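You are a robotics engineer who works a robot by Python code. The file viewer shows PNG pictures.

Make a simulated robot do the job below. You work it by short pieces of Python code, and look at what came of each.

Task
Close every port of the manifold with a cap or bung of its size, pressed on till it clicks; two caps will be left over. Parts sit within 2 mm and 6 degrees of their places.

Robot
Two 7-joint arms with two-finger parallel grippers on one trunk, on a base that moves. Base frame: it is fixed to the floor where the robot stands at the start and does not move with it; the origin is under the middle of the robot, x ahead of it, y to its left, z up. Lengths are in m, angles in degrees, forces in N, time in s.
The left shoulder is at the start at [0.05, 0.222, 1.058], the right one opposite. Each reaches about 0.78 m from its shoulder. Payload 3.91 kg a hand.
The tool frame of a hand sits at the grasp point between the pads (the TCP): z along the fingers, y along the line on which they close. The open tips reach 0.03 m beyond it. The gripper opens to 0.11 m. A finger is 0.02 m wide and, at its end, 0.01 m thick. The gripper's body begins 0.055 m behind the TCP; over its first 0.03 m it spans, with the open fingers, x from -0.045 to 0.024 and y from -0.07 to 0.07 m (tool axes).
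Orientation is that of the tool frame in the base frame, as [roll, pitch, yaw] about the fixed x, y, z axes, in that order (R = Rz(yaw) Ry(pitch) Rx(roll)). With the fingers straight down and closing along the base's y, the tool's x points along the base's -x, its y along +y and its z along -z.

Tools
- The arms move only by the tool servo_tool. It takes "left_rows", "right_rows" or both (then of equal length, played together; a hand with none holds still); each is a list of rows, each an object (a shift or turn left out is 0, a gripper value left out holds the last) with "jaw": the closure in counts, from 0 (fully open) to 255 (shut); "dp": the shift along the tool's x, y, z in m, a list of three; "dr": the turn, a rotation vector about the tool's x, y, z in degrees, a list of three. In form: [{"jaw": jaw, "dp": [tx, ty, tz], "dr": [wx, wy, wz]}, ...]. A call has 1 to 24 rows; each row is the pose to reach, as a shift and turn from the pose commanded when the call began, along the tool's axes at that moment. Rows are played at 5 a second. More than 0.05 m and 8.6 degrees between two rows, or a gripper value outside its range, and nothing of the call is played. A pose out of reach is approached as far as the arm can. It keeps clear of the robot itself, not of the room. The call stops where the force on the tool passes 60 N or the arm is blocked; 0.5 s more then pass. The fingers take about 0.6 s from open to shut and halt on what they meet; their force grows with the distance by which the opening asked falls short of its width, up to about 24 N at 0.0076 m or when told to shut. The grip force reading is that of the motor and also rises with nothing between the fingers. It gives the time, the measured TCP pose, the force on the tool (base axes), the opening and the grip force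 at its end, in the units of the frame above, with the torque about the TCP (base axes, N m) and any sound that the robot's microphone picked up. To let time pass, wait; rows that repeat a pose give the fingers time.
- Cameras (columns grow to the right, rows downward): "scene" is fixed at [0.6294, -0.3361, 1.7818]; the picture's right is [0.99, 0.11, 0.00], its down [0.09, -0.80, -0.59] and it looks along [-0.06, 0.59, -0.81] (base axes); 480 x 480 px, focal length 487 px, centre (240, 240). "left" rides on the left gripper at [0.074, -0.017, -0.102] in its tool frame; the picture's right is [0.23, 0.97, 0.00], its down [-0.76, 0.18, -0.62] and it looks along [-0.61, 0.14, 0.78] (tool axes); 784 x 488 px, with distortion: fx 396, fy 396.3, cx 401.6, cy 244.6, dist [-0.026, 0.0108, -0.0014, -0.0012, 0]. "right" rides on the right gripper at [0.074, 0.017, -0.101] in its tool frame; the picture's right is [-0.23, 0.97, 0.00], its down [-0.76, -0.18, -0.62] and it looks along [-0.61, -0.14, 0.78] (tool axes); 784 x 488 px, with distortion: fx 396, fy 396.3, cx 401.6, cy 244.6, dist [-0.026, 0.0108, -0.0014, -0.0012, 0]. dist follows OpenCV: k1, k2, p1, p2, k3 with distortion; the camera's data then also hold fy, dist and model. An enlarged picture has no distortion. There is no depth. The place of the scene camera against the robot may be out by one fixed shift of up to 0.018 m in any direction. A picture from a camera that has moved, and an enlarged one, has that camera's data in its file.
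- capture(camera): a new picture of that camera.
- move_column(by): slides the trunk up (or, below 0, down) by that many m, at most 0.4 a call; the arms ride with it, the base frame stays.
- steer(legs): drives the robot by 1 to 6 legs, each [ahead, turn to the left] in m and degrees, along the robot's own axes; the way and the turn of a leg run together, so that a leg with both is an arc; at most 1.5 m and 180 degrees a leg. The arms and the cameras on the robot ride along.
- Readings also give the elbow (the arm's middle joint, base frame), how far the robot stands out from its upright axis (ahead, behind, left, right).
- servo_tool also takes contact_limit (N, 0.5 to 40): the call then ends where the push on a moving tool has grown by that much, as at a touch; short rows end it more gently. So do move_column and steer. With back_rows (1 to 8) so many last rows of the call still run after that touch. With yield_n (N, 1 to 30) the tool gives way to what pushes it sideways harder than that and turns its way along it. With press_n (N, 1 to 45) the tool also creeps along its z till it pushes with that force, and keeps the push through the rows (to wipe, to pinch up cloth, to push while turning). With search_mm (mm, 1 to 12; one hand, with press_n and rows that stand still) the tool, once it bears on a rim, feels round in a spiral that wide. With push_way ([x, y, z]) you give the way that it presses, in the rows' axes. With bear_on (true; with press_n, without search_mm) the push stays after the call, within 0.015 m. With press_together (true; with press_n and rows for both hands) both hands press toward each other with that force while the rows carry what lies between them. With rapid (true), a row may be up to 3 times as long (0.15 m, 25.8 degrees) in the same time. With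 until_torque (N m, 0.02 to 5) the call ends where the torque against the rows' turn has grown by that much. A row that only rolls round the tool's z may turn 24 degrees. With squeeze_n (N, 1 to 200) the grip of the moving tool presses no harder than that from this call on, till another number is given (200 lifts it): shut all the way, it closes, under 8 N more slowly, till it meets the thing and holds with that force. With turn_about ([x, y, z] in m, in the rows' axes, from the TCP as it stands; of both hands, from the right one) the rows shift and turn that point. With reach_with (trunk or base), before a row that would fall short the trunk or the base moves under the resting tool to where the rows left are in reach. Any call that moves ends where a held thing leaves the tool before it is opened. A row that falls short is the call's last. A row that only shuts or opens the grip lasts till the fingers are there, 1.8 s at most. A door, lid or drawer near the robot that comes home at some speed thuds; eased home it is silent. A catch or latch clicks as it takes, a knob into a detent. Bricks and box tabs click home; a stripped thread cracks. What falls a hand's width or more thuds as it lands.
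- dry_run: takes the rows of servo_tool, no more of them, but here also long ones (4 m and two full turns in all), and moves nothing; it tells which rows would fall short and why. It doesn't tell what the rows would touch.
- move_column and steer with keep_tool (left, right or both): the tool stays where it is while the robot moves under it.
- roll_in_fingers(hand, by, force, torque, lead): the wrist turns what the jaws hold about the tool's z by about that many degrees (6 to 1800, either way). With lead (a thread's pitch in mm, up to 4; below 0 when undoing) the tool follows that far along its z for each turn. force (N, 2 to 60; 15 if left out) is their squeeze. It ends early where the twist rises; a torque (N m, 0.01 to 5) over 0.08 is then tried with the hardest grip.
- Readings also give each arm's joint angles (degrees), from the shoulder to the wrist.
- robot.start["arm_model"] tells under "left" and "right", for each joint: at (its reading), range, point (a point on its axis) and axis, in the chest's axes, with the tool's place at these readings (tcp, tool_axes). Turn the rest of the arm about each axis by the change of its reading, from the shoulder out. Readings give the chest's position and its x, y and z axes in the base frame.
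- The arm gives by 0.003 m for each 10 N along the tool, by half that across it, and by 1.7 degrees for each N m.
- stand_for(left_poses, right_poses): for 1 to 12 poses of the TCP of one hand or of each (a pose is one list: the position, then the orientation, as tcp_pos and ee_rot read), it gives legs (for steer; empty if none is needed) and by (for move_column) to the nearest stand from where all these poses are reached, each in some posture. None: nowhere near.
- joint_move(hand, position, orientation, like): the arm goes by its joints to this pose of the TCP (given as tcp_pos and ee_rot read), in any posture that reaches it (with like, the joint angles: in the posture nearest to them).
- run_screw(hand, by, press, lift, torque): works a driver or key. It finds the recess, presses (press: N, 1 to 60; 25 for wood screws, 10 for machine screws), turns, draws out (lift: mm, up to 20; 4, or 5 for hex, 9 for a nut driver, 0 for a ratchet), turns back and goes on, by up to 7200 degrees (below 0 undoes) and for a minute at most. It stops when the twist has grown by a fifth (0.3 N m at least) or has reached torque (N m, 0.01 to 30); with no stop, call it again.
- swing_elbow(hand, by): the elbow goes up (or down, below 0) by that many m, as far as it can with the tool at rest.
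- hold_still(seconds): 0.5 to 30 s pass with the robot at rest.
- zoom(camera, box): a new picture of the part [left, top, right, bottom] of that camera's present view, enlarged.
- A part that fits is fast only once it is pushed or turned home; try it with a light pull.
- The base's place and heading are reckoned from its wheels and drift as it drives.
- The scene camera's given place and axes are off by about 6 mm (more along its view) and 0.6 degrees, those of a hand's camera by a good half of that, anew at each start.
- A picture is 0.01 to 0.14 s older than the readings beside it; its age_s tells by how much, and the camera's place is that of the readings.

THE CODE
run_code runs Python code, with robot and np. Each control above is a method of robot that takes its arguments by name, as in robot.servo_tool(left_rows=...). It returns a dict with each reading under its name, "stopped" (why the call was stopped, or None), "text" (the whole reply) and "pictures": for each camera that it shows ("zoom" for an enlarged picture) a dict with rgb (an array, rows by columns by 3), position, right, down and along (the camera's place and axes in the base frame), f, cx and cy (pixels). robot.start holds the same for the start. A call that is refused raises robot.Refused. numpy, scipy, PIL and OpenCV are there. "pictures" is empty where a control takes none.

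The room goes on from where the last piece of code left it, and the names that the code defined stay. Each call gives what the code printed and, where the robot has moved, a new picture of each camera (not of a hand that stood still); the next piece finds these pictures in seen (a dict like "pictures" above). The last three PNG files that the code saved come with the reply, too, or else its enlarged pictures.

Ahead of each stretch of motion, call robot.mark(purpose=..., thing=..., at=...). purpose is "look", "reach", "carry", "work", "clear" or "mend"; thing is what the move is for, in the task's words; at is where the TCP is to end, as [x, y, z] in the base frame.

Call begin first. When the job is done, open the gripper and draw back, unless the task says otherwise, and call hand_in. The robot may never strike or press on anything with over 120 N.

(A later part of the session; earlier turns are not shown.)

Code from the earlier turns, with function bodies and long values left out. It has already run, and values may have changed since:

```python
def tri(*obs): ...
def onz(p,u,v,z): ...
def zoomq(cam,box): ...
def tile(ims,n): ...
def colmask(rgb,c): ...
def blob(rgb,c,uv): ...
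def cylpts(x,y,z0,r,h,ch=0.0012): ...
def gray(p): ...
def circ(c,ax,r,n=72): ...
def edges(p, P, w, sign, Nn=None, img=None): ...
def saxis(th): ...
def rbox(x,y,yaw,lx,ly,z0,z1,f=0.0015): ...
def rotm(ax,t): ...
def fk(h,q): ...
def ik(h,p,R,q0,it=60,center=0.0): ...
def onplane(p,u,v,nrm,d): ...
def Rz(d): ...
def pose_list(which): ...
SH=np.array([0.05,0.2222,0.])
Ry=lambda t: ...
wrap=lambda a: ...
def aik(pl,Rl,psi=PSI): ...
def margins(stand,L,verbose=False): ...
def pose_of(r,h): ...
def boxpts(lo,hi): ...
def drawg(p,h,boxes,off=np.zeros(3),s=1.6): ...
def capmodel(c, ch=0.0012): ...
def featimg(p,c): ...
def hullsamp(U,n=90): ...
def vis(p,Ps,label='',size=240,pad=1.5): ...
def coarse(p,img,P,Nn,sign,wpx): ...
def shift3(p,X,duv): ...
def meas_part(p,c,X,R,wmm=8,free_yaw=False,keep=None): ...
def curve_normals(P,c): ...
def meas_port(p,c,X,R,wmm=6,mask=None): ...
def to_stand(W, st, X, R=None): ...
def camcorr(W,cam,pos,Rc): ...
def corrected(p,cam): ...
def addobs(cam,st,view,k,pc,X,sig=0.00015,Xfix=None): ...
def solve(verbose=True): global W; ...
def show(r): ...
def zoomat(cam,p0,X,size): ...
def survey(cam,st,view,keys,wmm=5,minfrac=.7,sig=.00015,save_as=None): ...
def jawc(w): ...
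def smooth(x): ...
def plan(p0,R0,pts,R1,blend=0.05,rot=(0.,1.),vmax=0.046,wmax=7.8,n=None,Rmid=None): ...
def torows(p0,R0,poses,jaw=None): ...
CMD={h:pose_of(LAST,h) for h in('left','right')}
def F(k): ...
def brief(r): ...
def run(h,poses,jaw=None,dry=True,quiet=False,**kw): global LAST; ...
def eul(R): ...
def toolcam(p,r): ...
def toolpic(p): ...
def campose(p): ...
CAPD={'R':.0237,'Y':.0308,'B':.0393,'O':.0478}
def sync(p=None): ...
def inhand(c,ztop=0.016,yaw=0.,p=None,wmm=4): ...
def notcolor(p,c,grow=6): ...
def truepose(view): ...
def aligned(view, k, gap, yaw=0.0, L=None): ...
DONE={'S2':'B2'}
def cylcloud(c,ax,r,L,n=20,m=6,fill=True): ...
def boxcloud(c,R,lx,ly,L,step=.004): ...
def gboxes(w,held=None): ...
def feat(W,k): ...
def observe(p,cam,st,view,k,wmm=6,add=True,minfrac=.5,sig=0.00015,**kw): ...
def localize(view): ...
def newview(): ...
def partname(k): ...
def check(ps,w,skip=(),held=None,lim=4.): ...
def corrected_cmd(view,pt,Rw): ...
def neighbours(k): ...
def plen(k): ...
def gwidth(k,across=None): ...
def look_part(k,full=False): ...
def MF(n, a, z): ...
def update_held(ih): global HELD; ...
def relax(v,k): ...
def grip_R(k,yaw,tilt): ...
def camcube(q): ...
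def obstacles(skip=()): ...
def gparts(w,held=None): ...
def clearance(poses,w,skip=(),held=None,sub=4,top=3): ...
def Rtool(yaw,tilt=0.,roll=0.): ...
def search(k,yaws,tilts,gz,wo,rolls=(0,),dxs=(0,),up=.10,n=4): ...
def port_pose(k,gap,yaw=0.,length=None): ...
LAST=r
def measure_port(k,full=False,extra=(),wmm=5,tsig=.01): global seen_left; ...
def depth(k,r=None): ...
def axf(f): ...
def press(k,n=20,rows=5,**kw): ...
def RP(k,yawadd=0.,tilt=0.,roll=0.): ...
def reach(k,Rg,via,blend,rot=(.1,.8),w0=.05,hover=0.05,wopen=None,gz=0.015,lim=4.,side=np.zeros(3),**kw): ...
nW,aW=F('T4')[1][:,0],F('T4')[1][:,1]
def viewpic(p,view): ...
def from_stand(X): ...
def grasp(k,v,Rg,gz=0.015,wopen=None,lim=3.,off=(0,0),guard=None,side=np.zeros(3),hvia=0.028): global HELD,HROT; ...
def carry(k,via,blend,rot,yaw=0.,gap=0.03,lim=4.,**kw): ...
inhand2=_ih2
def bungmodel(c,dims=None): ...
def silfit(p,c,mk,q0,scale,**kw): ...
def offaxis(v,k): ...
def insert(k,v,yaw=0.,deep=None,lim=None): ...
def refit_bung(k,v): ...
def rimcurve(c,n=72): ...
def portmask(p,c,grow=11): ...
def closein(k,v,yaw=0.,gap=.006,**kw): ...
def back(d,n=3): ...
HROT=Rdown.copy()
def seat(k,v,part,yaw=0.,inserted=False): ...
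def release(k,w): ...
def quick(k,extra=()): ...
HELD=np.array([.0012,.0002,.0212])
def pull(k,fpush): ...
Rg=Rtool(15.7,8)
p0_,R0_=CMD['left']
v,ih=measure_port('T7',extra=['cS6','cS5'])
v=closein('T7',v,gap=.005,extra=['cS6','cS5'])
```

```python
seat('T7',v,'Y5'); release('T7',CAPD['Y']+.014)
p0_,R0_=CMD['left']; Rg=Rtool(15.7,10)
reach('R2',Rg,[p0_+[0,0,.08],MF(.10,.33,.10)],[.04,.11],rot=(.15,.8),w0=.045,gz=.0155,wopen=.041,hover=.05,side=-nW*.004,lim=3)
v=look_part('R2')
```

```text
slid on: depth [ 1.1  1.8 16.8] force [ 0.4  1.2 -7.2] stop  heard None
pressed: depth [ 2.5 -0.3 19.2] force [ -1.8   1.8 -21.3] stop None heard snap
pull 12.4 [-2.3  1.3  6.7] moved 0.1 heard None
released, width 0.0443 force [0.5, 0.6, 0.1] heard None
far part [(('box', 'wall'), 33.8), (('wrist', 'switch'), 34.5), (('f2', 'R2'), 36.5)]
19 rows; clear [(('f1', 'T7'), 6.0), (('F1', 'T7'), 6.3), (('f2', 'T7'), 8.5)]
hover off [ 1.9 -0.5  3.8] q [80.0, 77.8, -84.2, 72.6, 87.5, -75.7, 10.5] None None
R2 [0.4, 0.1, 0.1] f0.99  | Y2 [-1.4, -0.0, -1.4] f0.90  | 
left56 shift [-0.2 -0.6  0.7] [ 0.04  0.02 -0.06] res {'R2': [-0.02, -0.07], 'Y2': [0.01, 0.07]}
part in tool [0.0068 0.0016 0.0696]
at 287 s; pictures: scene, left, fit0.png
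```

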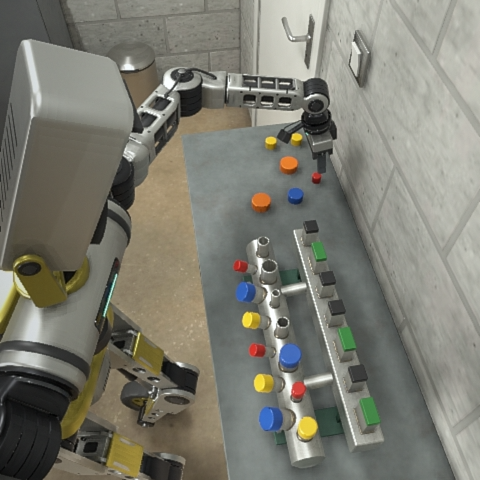

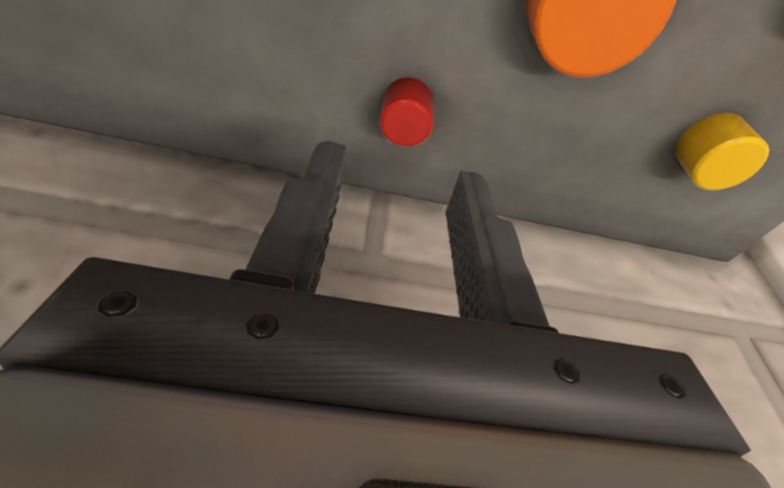

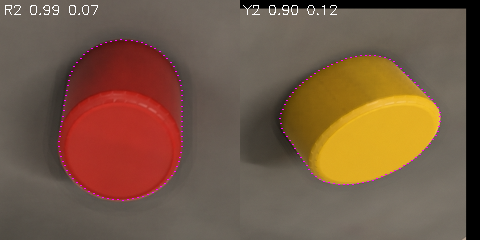

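```python
def pull(k,fpush):
    pa,Ra=CMD['left']; ax=Ra@HROT[:,2]; d=fpush/2000+.0013; q=(pa+ax*d,Ra); z0=np.array(LAST['left_tcp_pos'])
    r=run('left',[(pa+ax*d*.6,Ra),q,q,q],dry=False,quiet=True); f=axf(r['left_wrist_force']); mv=(np.array(r['left_tcp_pos'])-z0)@ax*1000
    print('pull %.1f'%(d*1000),f,'moved %.1f'%mv,'heard',r.get('heard')); return mv,f[2],r
ih=grasp('R2',v,Rg,gz=.016,wopen=.041,lim=5)
p0_,R0_=CMD['left']
carry('T3',[p0_+[0,0,.07]-nW*.025,MF(.07,.29,.11),port_pose('T3',.066)[0]+aW*.02],[.04,.08,.04],(.2,.88),gap=.03,lim=8)
v,ih=measure_port('T3'); update_held(ih); v=closein('T3',v,gap=.005)
```

```text
descent [(('F1', 'bench'), 22.4), (('F2', 'bench'), 22.4), (('box', 'wall'), 29.9)]
grip: off [-1.   1.8 -3.8] width 0.0227 grip 24.0 force [0.2, 0.0, 0.2] None None
held [0.0002 0.0002 0.0121] f0.71 [-0.  0.  0.]
far part [(('part', 'T3'), 30.0), (('f1', 'T3'), 31.5), (('f2', 'T3'), 31.5)]
14 rows; clear [(('F1', 'bench'), 22.4), (('F2', 'bench'), 22.4), (('box', 'wall'), 29.9)]
carried: q [94.9, 43.3, -82.6, 126.0, 89.1, -98.2, 97.9] width 0.0228 None None
T1 [0.4, -0.1, 0.0] f0.93 s0.000 | T2 [0.6, -0.1, 0.0] f0.93 s-0.000 | T4 [0.9, -0.0, 0.0] f1.00 s-0.002 | cT5 [1.4, 0.3, -0.4] f0.66  | 
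held [0.0002 0.0001 0.0121] f0.78 [-0.  0.  0.]
T3 direct [ 0.8 -0.1 -0. ] f0.74
left57 shift [ 0.1 -0.7  0.5] [-0.01 -0.01  0.  ] res {'T1': [0.02, -0.01], 'T2': [-0.02, 0.01], 'T4': [-0.01, 0.0], 'T3': [-0.03, -0.0]}
port in tool [ 0.0087 -0.0009  0.0588] [-0.1778  0.0034 -0.9841] off axis [ -0.   -0.9 -47.4]
T1 [-0.0, -0.6, 0.0] f0.92 s0.003 | T2 [-0.1, -0.7, 0.0] f0.90 s0.002 | T4 [0.1, -0.8, -0.0] f0.99 s-0.004 | cT5 [0.7, -0.4, -0.6] f0.62  | cS1 [-0.5, -0.4, -1.2] f0.74  | 
left58 shift [0.3 0.3 0.5] [-0.02 -0.05  0.02] res {'T1': [0.03, -0.05], 'T2': [0.08, -0.0], 'T4': [-0.05, 0.01], 'cS1': [-0.36, 0.4]}
off axis [-1.4 -0.5 -4.8]
at 293 s; pictures: scene, left, ih.png, fit.png, z.png
```

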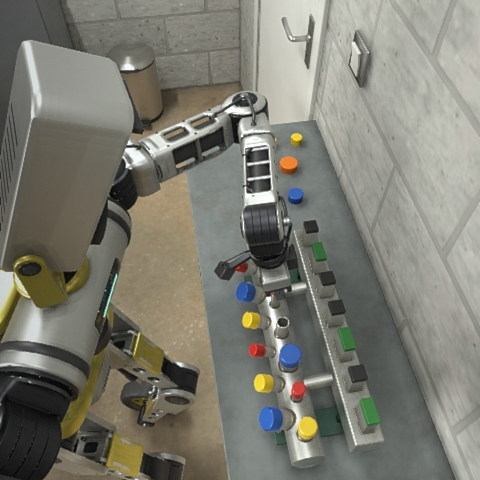

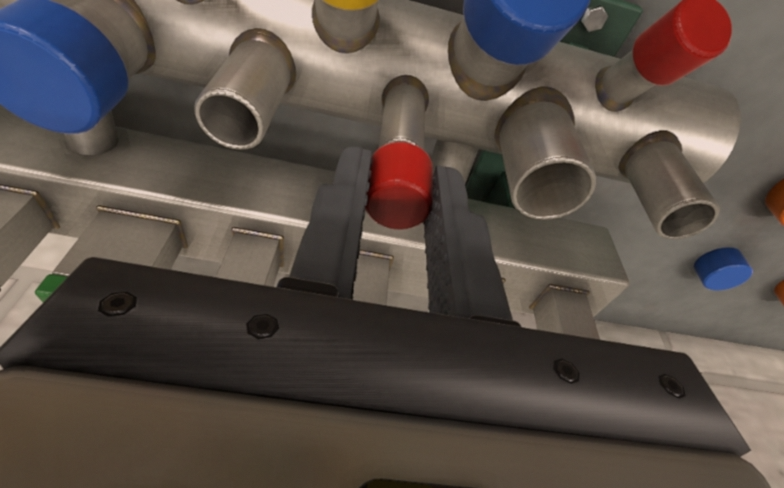

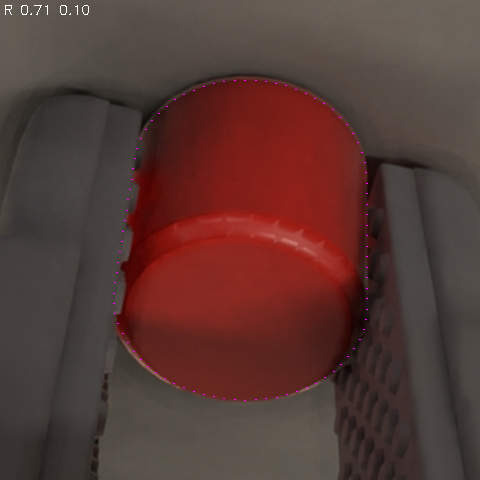

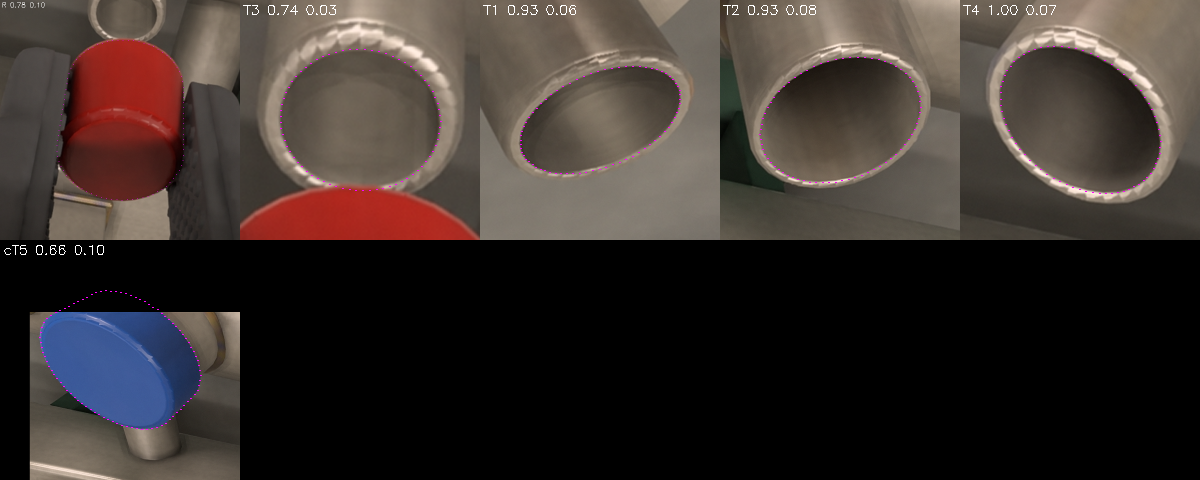

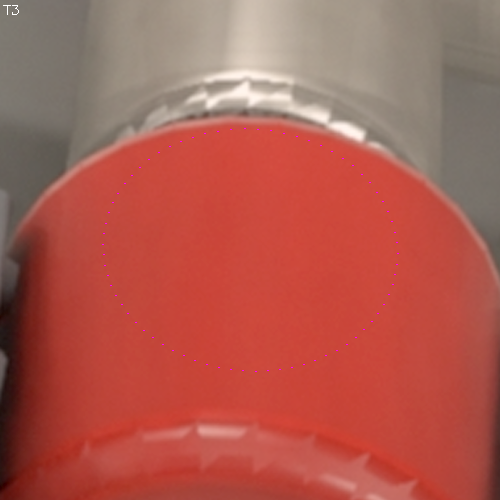

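```python
seat('T3',v,'R2'); release('T3',CAPD['R']+.014)
p0_,R0_=CMD['left']; Rg=Rtool(25)
reach('Y1',Rg,[p0_+[0,0,.075],MF(.05,.33,.07),F('Y1')[0]+[0,0,.105]-aW*.02],[.04,.1,.04],rot=(.15,.8),w0=.038,gz=.0155,wopen=.048,hover=.045,lim=3)
v=look_part('Y1')
```

```text
slid on: depth [ 2.2  0.4 16.3] force [-0.3  0.3 -1.2] stop stopped in row 6 (le heard None
pressed: depth [ 0.4 -1.2 18.2] force [ -1.5   3.  -19.3] stop None heard snap
pull 11.0 [-2.9 -0.9  5.5] moved -0.0 heard None
released, width 0.0374 force [-0.4, -0.2, -0.5] heard None
far part [(('f1', 'Y1'), 31.7), (('f2', 'Y1'), 31.7), (('f2', 'Q1'), 41.7)]
16 rows; clear [(('F2', 'T3'), 6.2), (('f2', 'T3'), 6.2), (('f1', 'T3'), 8.4)]
hover off [-1.4 -3.3 -0.8] q [72.4, 86.0, -79.5, 54.7, 93.0, -83.6, -6.9] None None
Y1 [0.8, -1.3, -0.5] f0.93  | Y2 [1.0, -1.5, -1.4] f0.97  | O1 [1.2, -1.5, 0.1] f0.90  | 
left59 shift [ 1.1 -0.1  1.2] [-0.03 -0.04  0.01] res {'Y1': [0.03, 0.06], 'Y2': [0.03, -0.06], 'O1': [-0.07, 0.03]}
part in tool [-0.0016  0.0029  0.061 ]
at 301 s; pictures: scene, left, fit0.png
```

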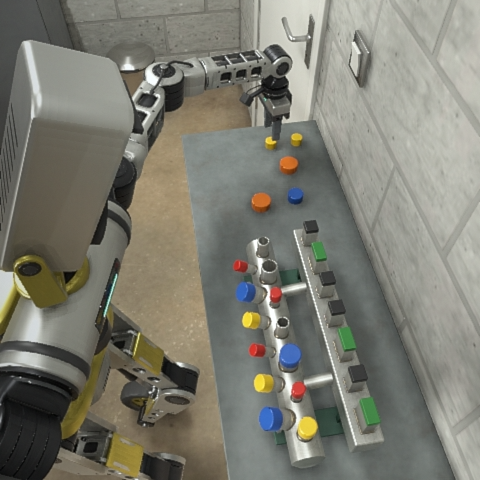

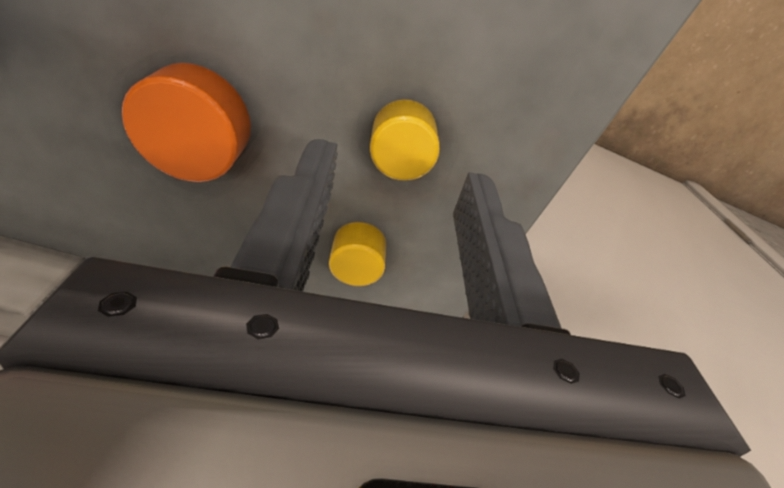

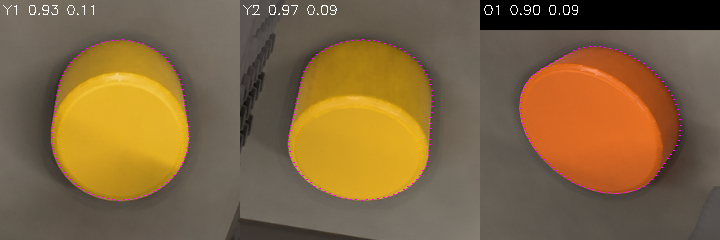

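```python
ih=grasp('Y1',v,Rg,gz=.016,wopen=.048,lim=5)
p0_,R0_=CMD['left']
carry('T4',[p0_+[0,0,.08],MF(.03,.28,.10),port_pose('T4',.066)[0]+aW*.02],[.05,.08,.04],(.2,.88),gap=.032,lim=8)
v,ih=measure_port('T4'); update_held(ih); v=closein('T4',v,gap=.005)
# check the grip for the last yellow cap
chs=np.array(LAST['chest position'])
for yw,tl in [(50,8),(50,10),(50,12),(45,12)]:
    R=Rtool(yw,tl); g=F('Y2')[0]-R[:,2]*.016
    print(yw,tl,clearance([(g+[0,0,.06],R),(g,R)],.048,skip=['Y2']),[np.linalg.norm(p-R[:,2]*.19-chs-SH).round(3) for p in (g,g+[0,0,.05])])
```

```text
descent [(('F1', 'bench'), 24.5), (('F2', 'bench'), 24.5), (('F2', 'O1'), 34.6)]
grip: off [-1.6  1.7 -2.3] width 0.0304 grip 24.1 force [0.0, 0.3, 0.1] None None
held [0.0008 0.0001 0.0137] f0.81 [-0.  0. -0.]
far part [(('part', 'T4'), 32.0), (('f1', 'T4'), 36.3), (('f2', 'T4'), 36.3)]
18 rows; clear [(('F1', 'bench'), 24.5), (('F2', 'bench'), 24.5), (('part', 'T4'), 32.0)]
carried: q [93.9, 30.1, -81.4, 108.7, 96.7, -99.0, 95.3] width 0.0304 None None
T2 [0.6, -0.4, 0.0] f0.86 s0.007 | cT3 [0.1, -0.3, -1.0] f0.99  | cT5 [0.5, -0.4, -0.9] f0.98  | cT6 [0.9, -0.3, -1.2] f1.00  | cS2 [0.0, -0.1, -1.6] f0.66  | 
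held [0.0007 0.0002 0.0137] f0.76 [-0.  0. -0.]
T4 direct [ 0.3 -0.6  0. ] f0.61
left60 shift [ 0.7  0.  -0.1] [-0.02 -0.02  0.04] res {'T2': [-0.01, -0.02], 'cT3': [0.02, 0.04], 'cT5': [-0.03, 0.09], 'cT6': [-0.01, 0.11], 'T4': [0.02, -0.03]}
port in tool [0.0055 0.0006 0.0657] [ 0.0021  0.0022 -1.    ] off axis [ -4.9   0.5 -52. ]
T2 [0.1, -0.6, 0.0] f0.86 s0.001 | cT3 [0.2, -0.5, -0.1] f0.99  | cT5 [0.4, -0.4, 0.3] f0.96  | cT6 [1.0, -0.1, -0.3] f0.99  | cS2 [-0.2, -0.3, -1.0] f0.70  | 
left61 shift [ 0.2 -0.2  0.6] [ 0.01 -0.04 -0.03] res {'T2': [0.06, -0.01], 'cT3': [0.03, -0.03], 'cT5': [-0.06, -0.06], 'cT6': [-0.07, -0.12], 'cS2': [-0.35, 0.37]}
off axis [ 0.4 -1.7 -6.6]
50 8 [(('F1', 'bench'), 22.8), (('F2', 'bench'), 22.8), (('body', 'wall'), 37.1)] [np.float64(0.573), np.float64(0.568)]
50 10 [(('F1', 'bench'), 22.4), (('F2', 'bench'), 22.4), (('body', 'wall'), 39.3)] [np.float64(0.567), np.float64(0.561)]
50 12 [(('F1', 'bench'), 21.9), (('F2', 'bench'), 21.9), (('body', 'wall'), 41.4)] [np.float64(0.56), np.float64(0.554)]
45 12 [(('F1', 'bench'), 21.9), (('F2', 'bench'), 21.9), (('body', 'wall'), 45.1)] [np.float64(0.56), np.float64(0.555)]
at 308 s; pictures: scene, left, ih.png, fit.png, z.png
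```

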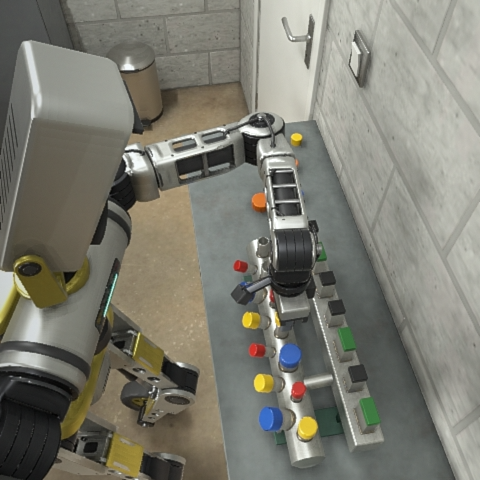

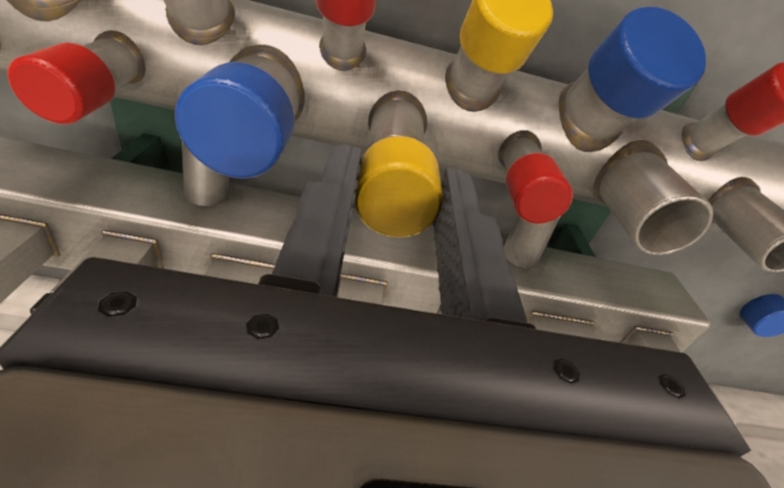

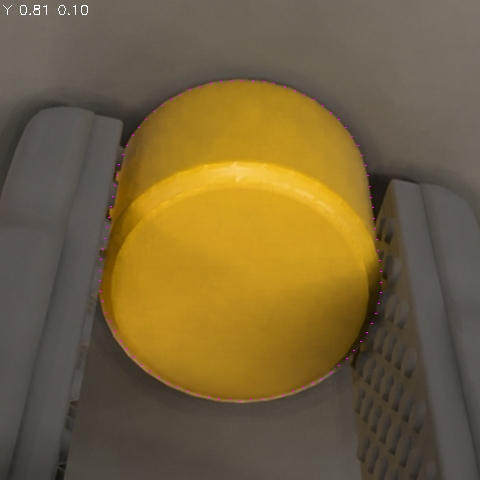

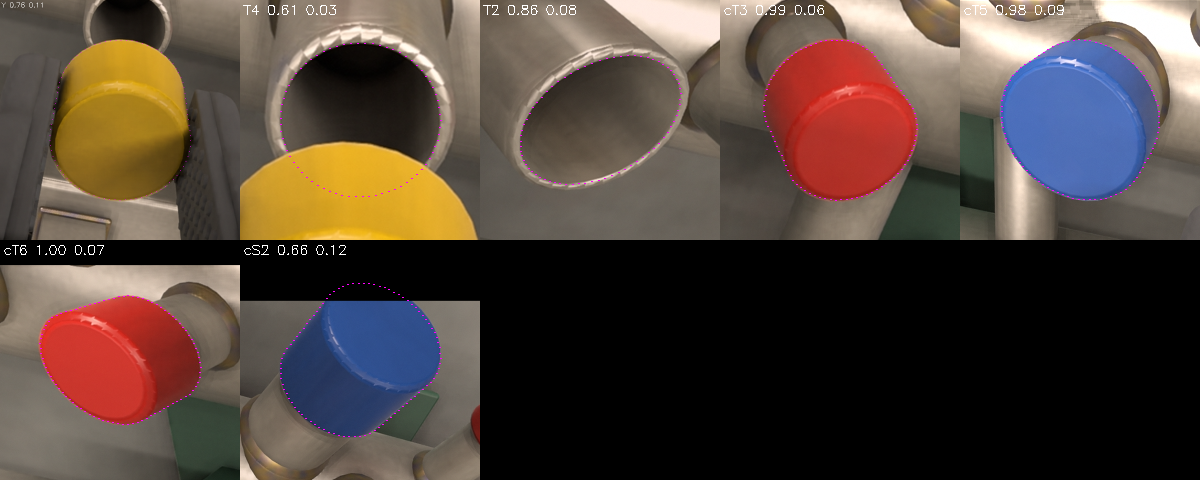

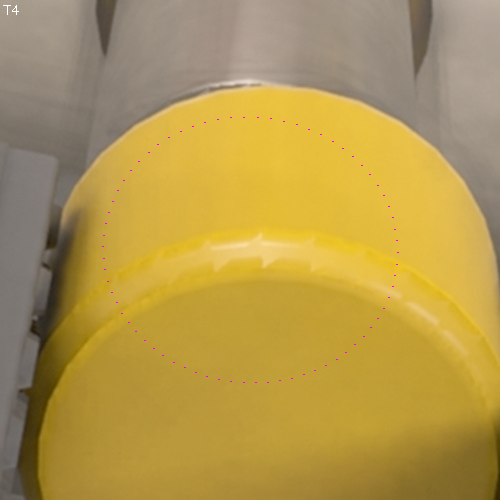

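```python
seat('T4',v,'Y1'); release('T4',CAPD['Y']+.012)
p0_,R0_=CMD['left']; Rg=Rtool(45,9)
reach('Y2',Rg,[p0_+[0,0,.08],MF(.06,.33,.07),F('Y2')[0]+[0,0,.10]-aW*.025-nW*.02],[.04,.1,.04],rot=(.15,.8),w0=.043,gz=.017,wopen=.048,hover=.045,lim=3)
v=look_part('Y2')
```

```text
slid on: depth [ 0.7 -0.6 18.2] force [-3.1  1.4 -4.6] stop  heard None
pressed: depth [ 1.1  0.7 19.5] force [ -3.5   3.8 -18.8] stop None heard snap
pull 10.7 [-3.1 -0.1  5.2] moved -0.0 heard None
released, width 0.0429 force [0.3, 0.5, -0.6] heard None
far part [(('f2', 'Q1'), 29.0), (('f2', 'Y2'), 32.2), (('f1', 'Y2'), 32.2)]
18 rows; clear [(('f1', 'T4'), 5.6), (('F1', 'T4'), 5.6), (('F2', 'T4'), 6.9)]
hover off [-2.6  1.   1.7] q [75.0, 74.2, -76.7, 39.2, 86.7, -77.1, 9.9] None None
Y2 [2.6, 0.0, 0.3] f0.92  | 
left62 shift [ 2.  -1.3  0. ] [-0.03 -0.05 -0.04] res {'Y2': [-0.05, -0.0]}
part in tool [ 0.0069 -0.0001  0.0633]
at 317 s; pictures: scene, left, fit0.png
```

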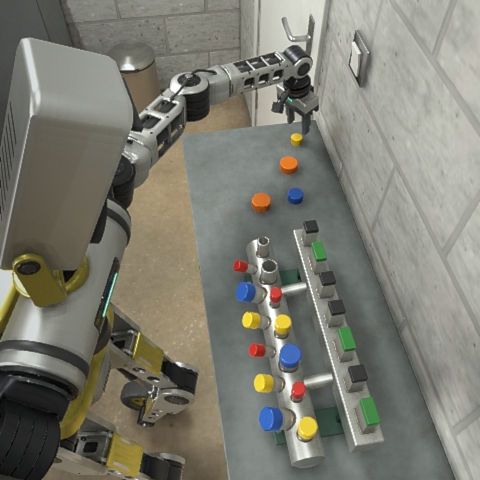

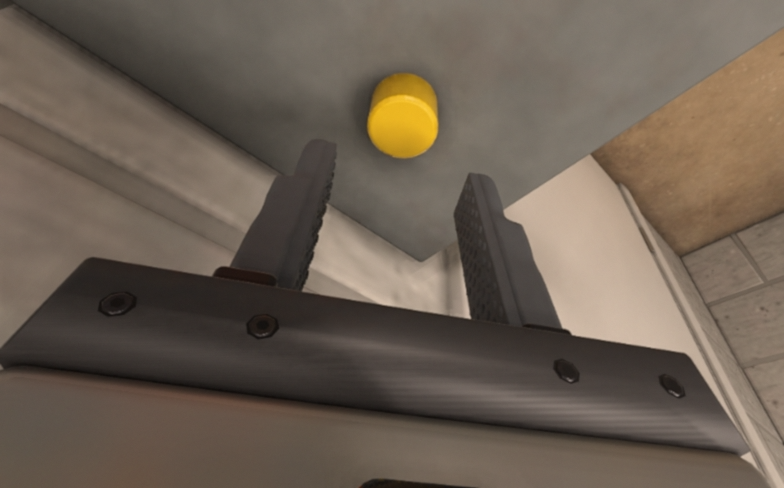

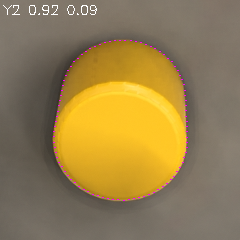

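```python
ih=grasp('Y2',v,Rg,gz=.0175,wopen=.048,lim=5)
p0_,R0_=CMD['left']
carry('T1',[p0_+[0,0,.075]-nW*.02,port_pose('T1',.07)[0]+aW*.02+nW*.008],[.045,.04],(.2,.88),gap=.032,lim=8)
v,ih=measure_port('T1',extra=['cS1']); update_held(ih); v=closein('T1',v,gap=.005)
```

```text
descent [(('F1', 'bench'), 24.1), (('F2', 'bench'), 24.1), (('body', 'wall'), 41.9)]
grip: off [ 0.9  0.8 -0.7] width 0.0293 grip 24.4 force [0.0, -0.7, -0.6] None None
held [0.0014 0.0003 0.017 ] f0.79 [-0. -0. -0.]
far part [(('part', 'T1'), 32.0), (('f1', 'T1'), 38.5), (('f2', 'T1'), 38.6)]
14 rows; clear [(('F1', 'bench'), 24.1), (('F2', 'bench'), 24.1), (('part', 'T1'), 32.0)]
carried: q [80.6, 71.2, -64.2, 135.1, 91.3, -102.3, 77.9] width 0.0293 None None
T2 [1.4, -0.2, 0.0] f0.99 s-0.000 | cT3 [1.9, 0.1, -0.4] f0.97  | 
held [0.0011 0.0003 0.0175] f0.80 [-0. -0.  0.]
T1 direct [ 1.3 -0.3  0. ] f0.51
left63 shift [ 0.5 -1.   0.5] [-0.03 -0.02 -0.02] res {'T2': [-0.02, 0.02], 'cT3': [-0.01, -0.09], 'T1': [-0.0, 0.02]}
port in tool [ 0.0079 -0.0006  0.0684] [-0.1512 -0.     -0.9885] off axis [  1.   -0.8 -51.3]
T2 [0.9, -1.1, -0.0] f0.99 s0.005 | cT3 [2.2, -0.2, -2.0] f0.99  | 
left64 shift [ 1.2 -0.4  0.3] [-0.   -0.03  0.  ] res {'T2': [-0.05, 0.02], 'cT3': [0.18, -0.03]}
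off axis [-2. -1. -6.]
at 324 s; pictures: scene, left, ih.png, fit.png, z.png
```

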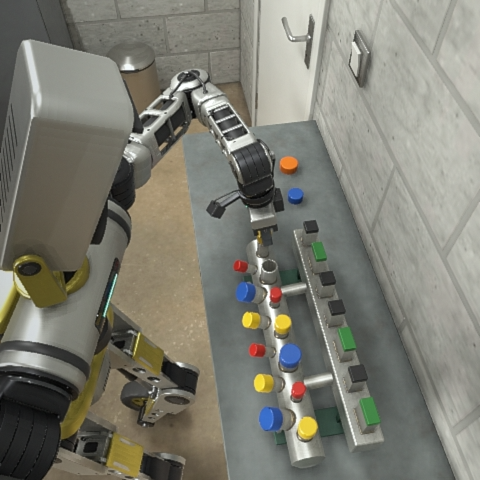

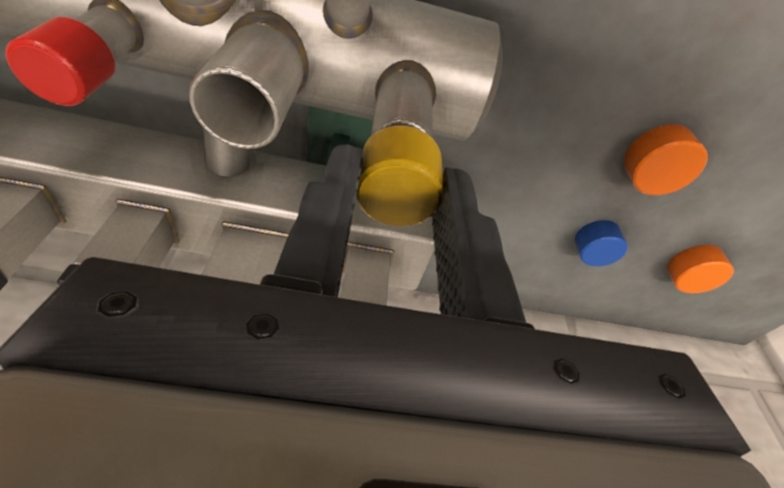

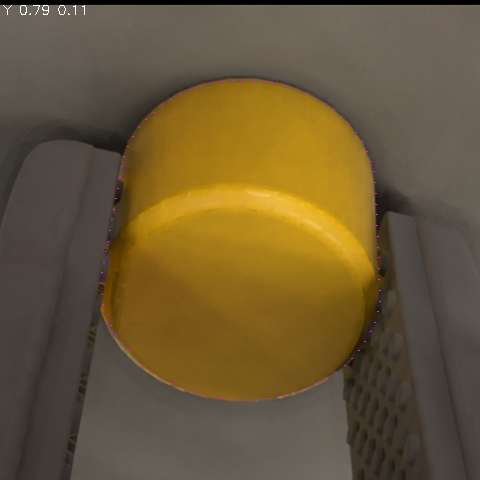

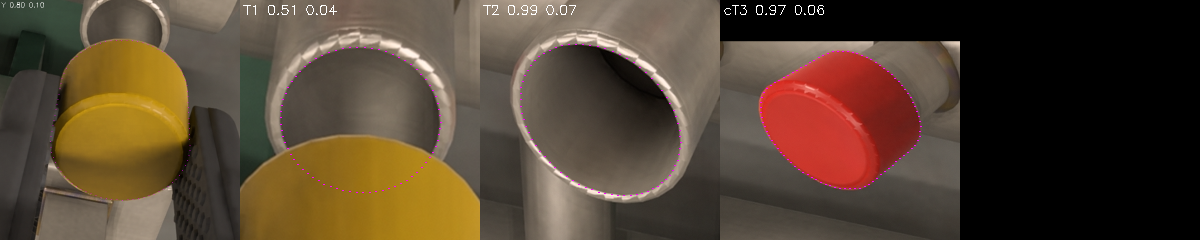

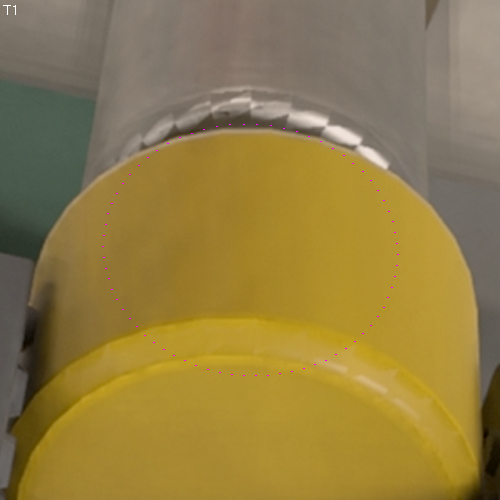

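```python
seat('T1',v,'Y2'); release('T1',CAPD['Y']+.014)
p0_,R0_=CMD['left']; Rg=Rtool(15.7)
reach('B3',Rg,[p0_+[0,0,.065],MF(.10,.37,.06)],[.03,.08],rot=(.15,.8),w0=.045,gz=.016,wopen=.057,hover=.05,lim=3)
v=look_part('B3')
```

```text
slid on: depth [ 1.1 -0.2 18.5] force [ 0.8  3.3 -5.6] stop  heard None
pressed: depth [ 2.   0.1 18.2] force [ -1.1   4.8 -20.6] stop None heard snap
pull 11.6 [-1.3  2.   0.7] moved 6.2 heard pop
Traceback (most recent call last):
  File "code116", line 1, in <module>
    seat('T1',v,'Y2'); release('T1',CAPD['Y']+.014)
    ~~~~^^^^^^^^^^^^^
  File "code96", line 13, in seat
    if r.get('heard') or mv>1.: raise RuntimeError('pull unclear')
                                ^^^^^^^^^^^^^^^^^^^^^^^^^^^^^^^^^^
RuntimeError: pull unclear
at 327 s; pictures: scene, left
```

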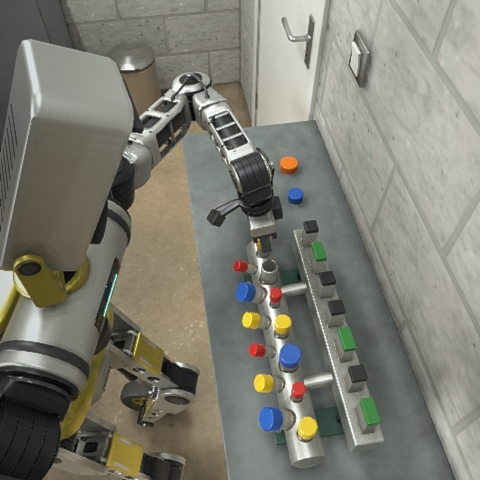

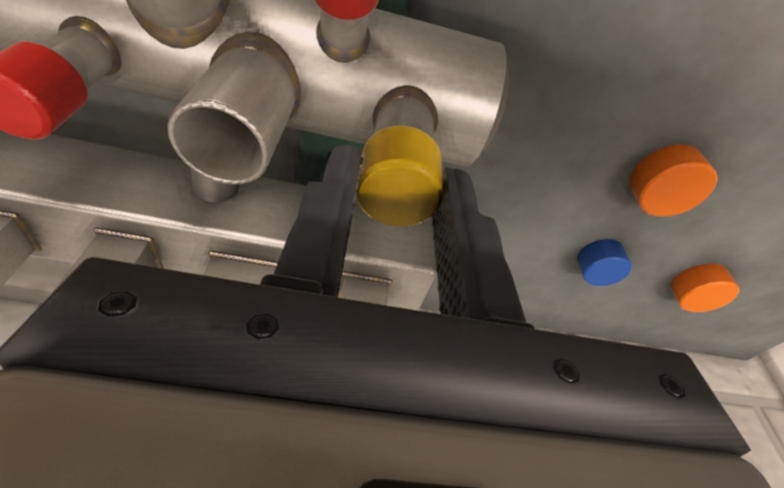

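```python
def pull(k,fpush):
    ax=CMD['left'][1]@HROT[:,2]; z0=np.array(LAST['left_tcp_pos']); d=fpush/3900; fz,r=back(d); tot=d
    for i in range(2):
        if fz>1.5 or r.get('heard'): break
        kk=max((fpush+fz)/tot,2300); d=(3.-fz)/kk; fz,r=back(d); tot+=d
    mv=(np.array(r['left_tcp_pos'])-z0)@ax*1000; print('moved %.1f'%mv); return mv,fz,r
robot.mark(purpose='mend',thing='yellow cap',at=port_pose('T1',-0.018)[0].round(4).tolist())
p0_,R0_=CMD['left']; ax=R0_@HROT[:,2]
r=run('left',[(p0_+ax*d,R0_) for d in (.005,.012,.017)],quiet=True); CMD['left']=sync()
ih=inhand2('Y'); print(ih['Xz'],HELD); update_held(ih); v=quick('T1')
o=offaxis(v,'T1')/1000; H0=HELD.copy(); HELD=HELD+truepose(v)[1].T@(F('T1')[1]@np.array([o[0],o[1],0]))*0.3
d,f,r=insert('T1',v); HELD=H0; assert d[2]>13
seat('T1',None,'Y2',inserted=True)
```

```text
[0.001  0.0002 0.0174] [0.0011 0.0003 0.0175]
T2 [0.6, -1.2, -0.0] f1.00 s0.013 | cT3 [2.3, 0.0, -2.9] f0.94  | 
left65 shift [ 1.5 -0.2 -0. ] [ 0.01 -0.03  0.01] res {'T2': [-0.08, 0.03], 'cT3': [0.37, -0.07]}
off axis [-1.2  1.6 -3.4]
slid on: depth [ 1.1 -0.4 18.3] force [-0.7 -0.1 -0.9] stop stopped in row 6 (le heard None
pressed: depth [ 1.3 -0.9 18.3] force [  1.5   1.5 -20.3] stop None heard snap
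back 5.2 force [-1.   2.6 -6.8] heard None
back 3.8 force [0.6 2.9 3.9] heard None
moved -0.0
at 333 s; pictures: scene, left, z.png
```

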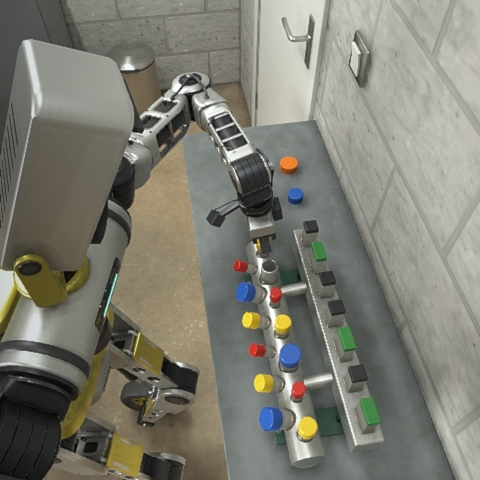

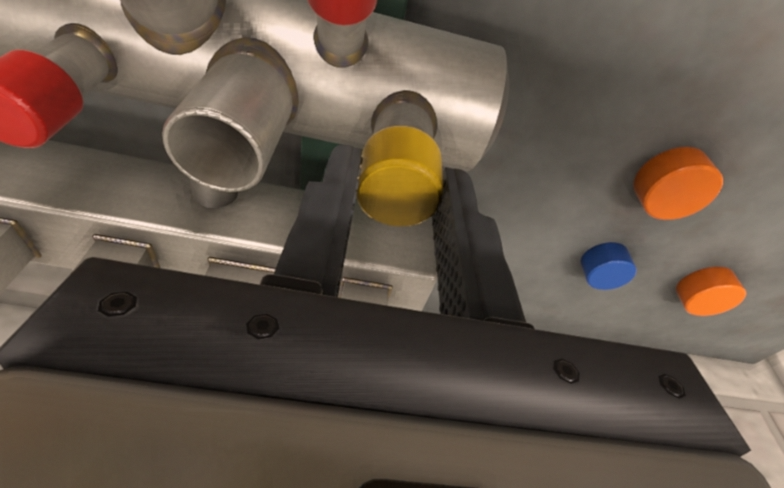

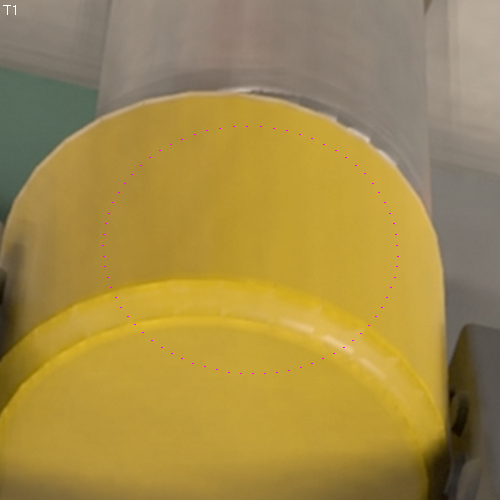

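```python
release('T1',CAPD['Y']+.014)
p0_,R0_=CMD['left']; Rg=Rtool(15.7)
reach('B3',Rg,[p0_+[0,0,.065],MF(.10,.37,.06)],[.03,.08],rot=(.15,.8),w0=.045,gz=.016,wopen=.057,hover=.05,lim=3)
v=look_part('B3')
```

```text
released, width 0.0446 force [0.4, 0.2, -0.2] heard None
far part [(('f1', 'B3'), 37.1), (('f2', 'B3'), 37.1), (('f2', 'Q1'), 43.2)]
10 rows; clear [(('f1', 'T1'), 6.7), (('F1', 'T1'), 7.6), (('f2', 'T1'), 7.9)]
hover off [2.8 1.  0.5] q [68.0, 80.4, -70.9, 87.8, 86.5, -87.9, 22.6] None None
B3 [0.5, 0.0, 0.4] f0.97  | O1 [0.2, -0.2, 0.1] f0.99  | 
left66 shift [-0.1 -0.6  0.7] [ 0.02  0.   -0.04] res {'B3': [-0.03, -0.06], 'O1': [0.02, 0.06]}
part in tool [0.002  0.0002 0.0672]
at 336 s; pictures: scene, left, fit0.png
```

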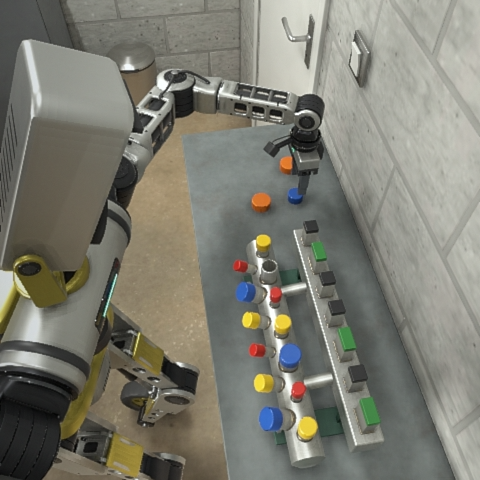

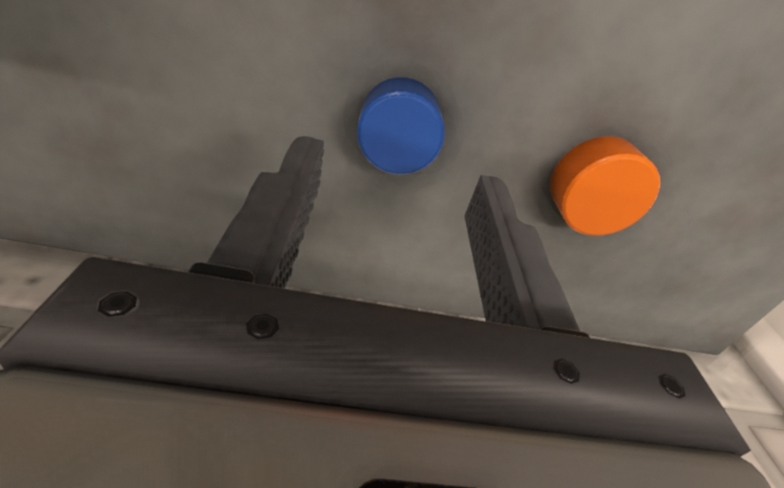

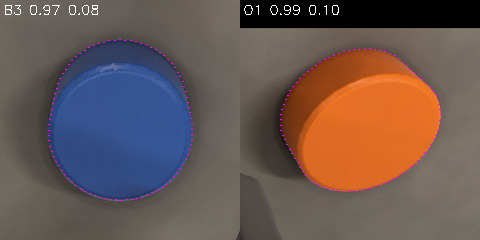

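```python
ih=grasp('B3',v,Rg,gz=.016,wopen=.057,lim=5)
p0_,R0_=CMD['left']
carry('T2',[p0_+[0,0,.18]-nW*.02-aW*.02,port_pose('T2',.07)[0]+aW*.02+nW*.008],[.1,.04],(.2,.88),gap=.033,lim=8)
v,ih=measure_port('T2'); update_held(ih); v=closein('T2',v,gap=.005)
```

```text
descent [(('F1', 'bench'), 24.5), (('F2', 'bench'), 24.5), (('F1', 'O1'), 43.3)]
grip: off [-3.   0.5 -0.7] width 0.0389 grip 23.9 force [0.2, 0.3, 0.0] None None
held [-0.0009  0.0001  0.0157] f0.84 [-0.  0. -0.]
far part [(('part', 'T2'), 33.0), (('f1', 'T2'), 39.3), (('f2', 'T2'), 39.4)]
12 rows; clear [(('F1', 'bench'), 24.5), (('F2', 'bench'), 24.5), (('part', 'T2'), 33.0)]
carried: q [86.4, 56.0, -71.7, 125.6, 97.2, -103.5, 85.9] width 0.0389 None None
cT1 [0.3, -0.6, 0.0] f1.00  | cT3 [0.6, -0.1, -1.2] f0.97  | cT4 [0.7, -0.1, -0.9] f0.88  | 
held [-0.001   0.0003  0.0157] f0.79 [ 0. -0. -0.]
T2 direct [ 0.2 -0.4  0. ] f0.40
left67 shift [0.5 0.  0.1] [ 0.01 -0.01 -0.01] res {'cT1': [-0.04, 0.12], 'cT3': [-0.0, 0.0], 'cT4': [0.02, 0.01], 'T2': [-0.01, -0.08]}
port in tool [-0.001  -0.001   0.0664] [-0.0039 -0.0019 -1.    ] off axis [  0.3  -1.4 -50.7]
cT1 [1.4, -1.7, 0.1] f0.99  | cT3 [1.6, -1.2, -0.8] f0.97  | cT4 [2.4, -0.6, -1.7] f0.92  | 
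left68 shift [ 1.5 -0.4  0.6] [ 0.01 -0.04 -0.04] res {'cT1': [-0.08, 0.23], 'cT3': [-0.15, 0.04], 'cT4': [0.07, -0.09]}
off axis [ 0.1 -0.1 -5.6]
at 342 s; pictures: scene, left, ih.png, fit.png, z.png
```

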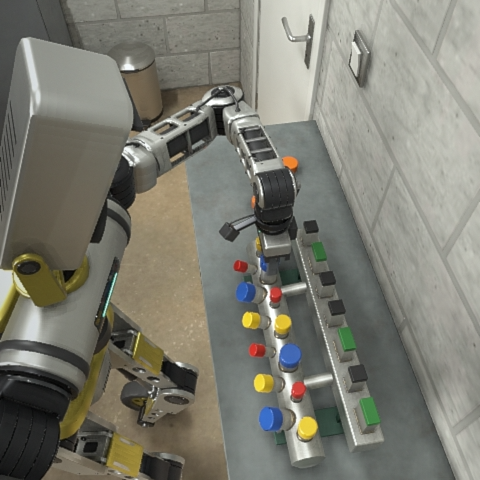

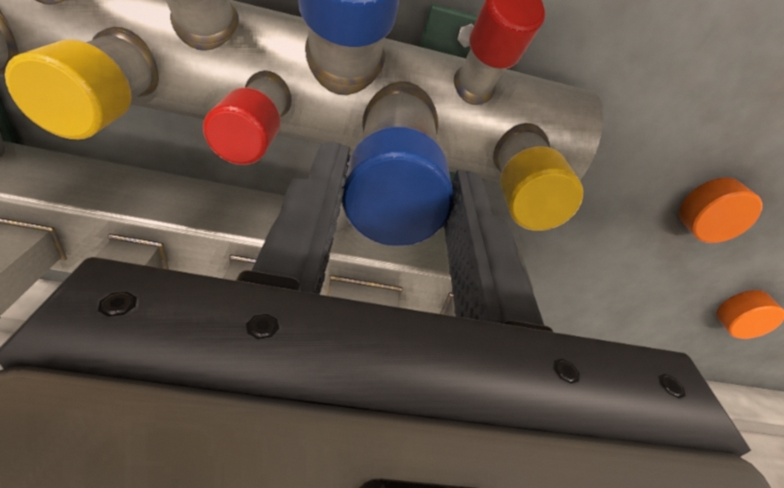

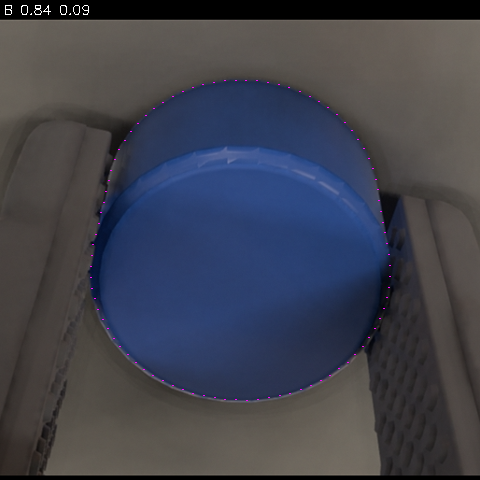

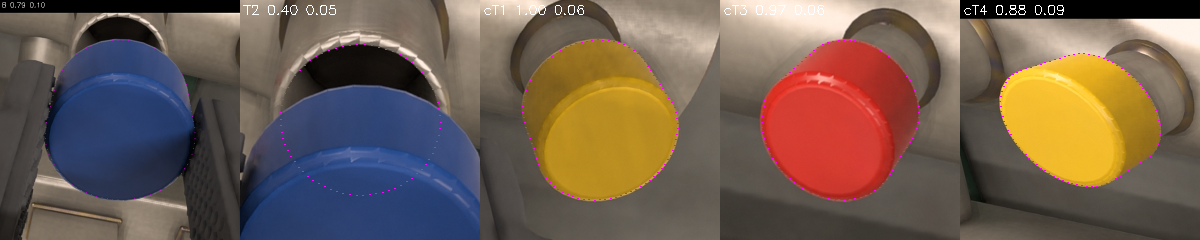

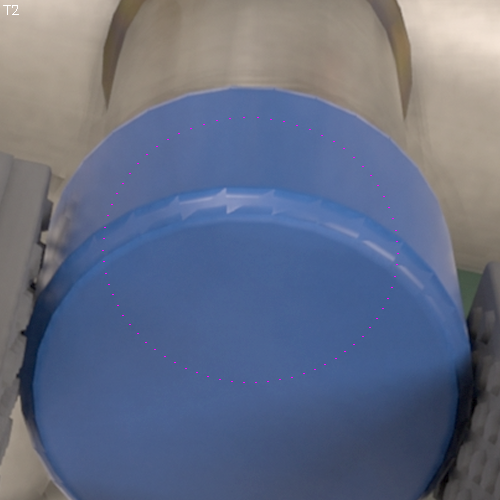

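```python
seat('T2',v,'B3')
print(DONE)
```

```text
slid on: depth [ 1.5 -0.5 18.1] force [-0.2 -0.3 -4.4] stop  heard None
pressed: depth [ 0.3  0.8 18.9] force [ -1.6   2.9 -19.3] stop None heard snap
back 4.9 force [-0.2  3.8 -7.2] heard None
back 4.2 force [1.6 2.3 2.4] heard None
moved -0.0
{'S2': 'B2', 'S4': 'R4', 'S1': 'R1', 'S3': 'Y4', 'S5': 'Y3', 'S6': 'B1', 'Q6': 'K2', 'Q4': 'K4', 'Q7': 'G3', 'T6': 'R3', 'Q5': 'G1', 'Q2': 'G2', 'Q3': 'K3', 'Q1': 'K1', 'T5': 'B4', 'T7': 'Y5', 'T3': 'R2', 'T4': 'Y1', 'T1': 'Y2', 'T2': 'B3'}
at 346 s; pictures: scene, left
```

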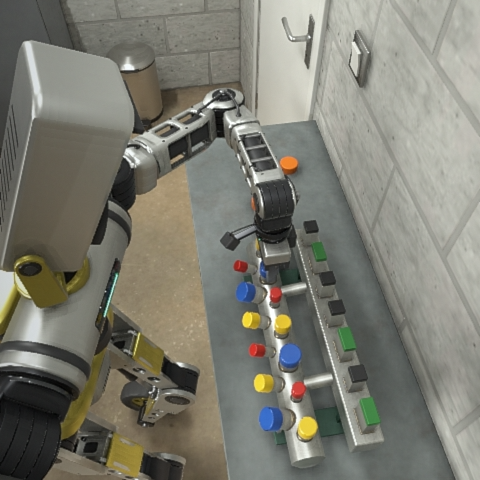

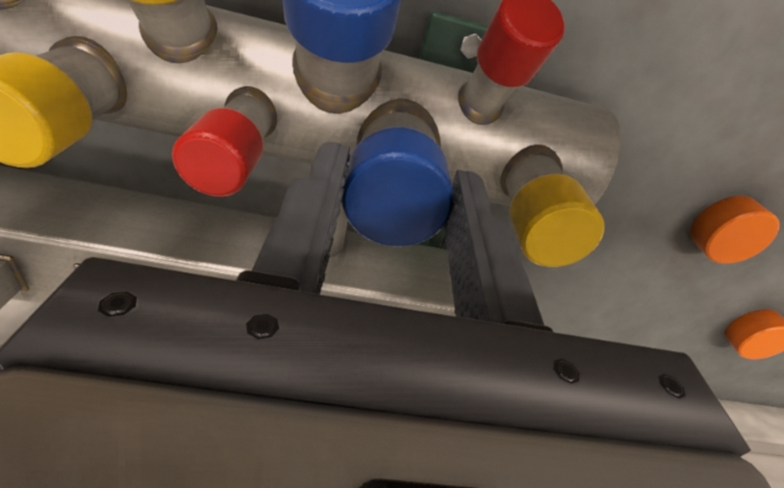

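```python
p0,R0=CMD['left']
tgt=MF(0.0,0.33,0.12)
print(p0,tgt,MF(0,0,0))
ps=plan(p0,R0,[p0+np.array([0,0,.08]),tgt],R0,blend=.04)
print(len(ps),[p.round(3).tolist() for p,_ in ps])
print(check(ps,.053))
```

```text
[0.6268 0.2004 1.0007] [0.5748 0.3959 1.0934] [0.6632 0.078  0.9734]
8 [[0.627, 0.2, 1.014], [0.627, 0.201, 1.051], [0.62, 0.226, 1.081], [0.609, 0.266, 1.085], [0.599, 0.307, 1.088], [0.588, 0.347, 1.09], [0.578, 0.383, 1.093], [0.575, 0.396, 1.093]]
8 rows; clear [(('f2', 'T2'), 7.0), (('f1', 'T2'), 7.2), (('F2', 'T2'), 14.5)]
None
at 346 s; pictures: none, as the robot has not moved
```

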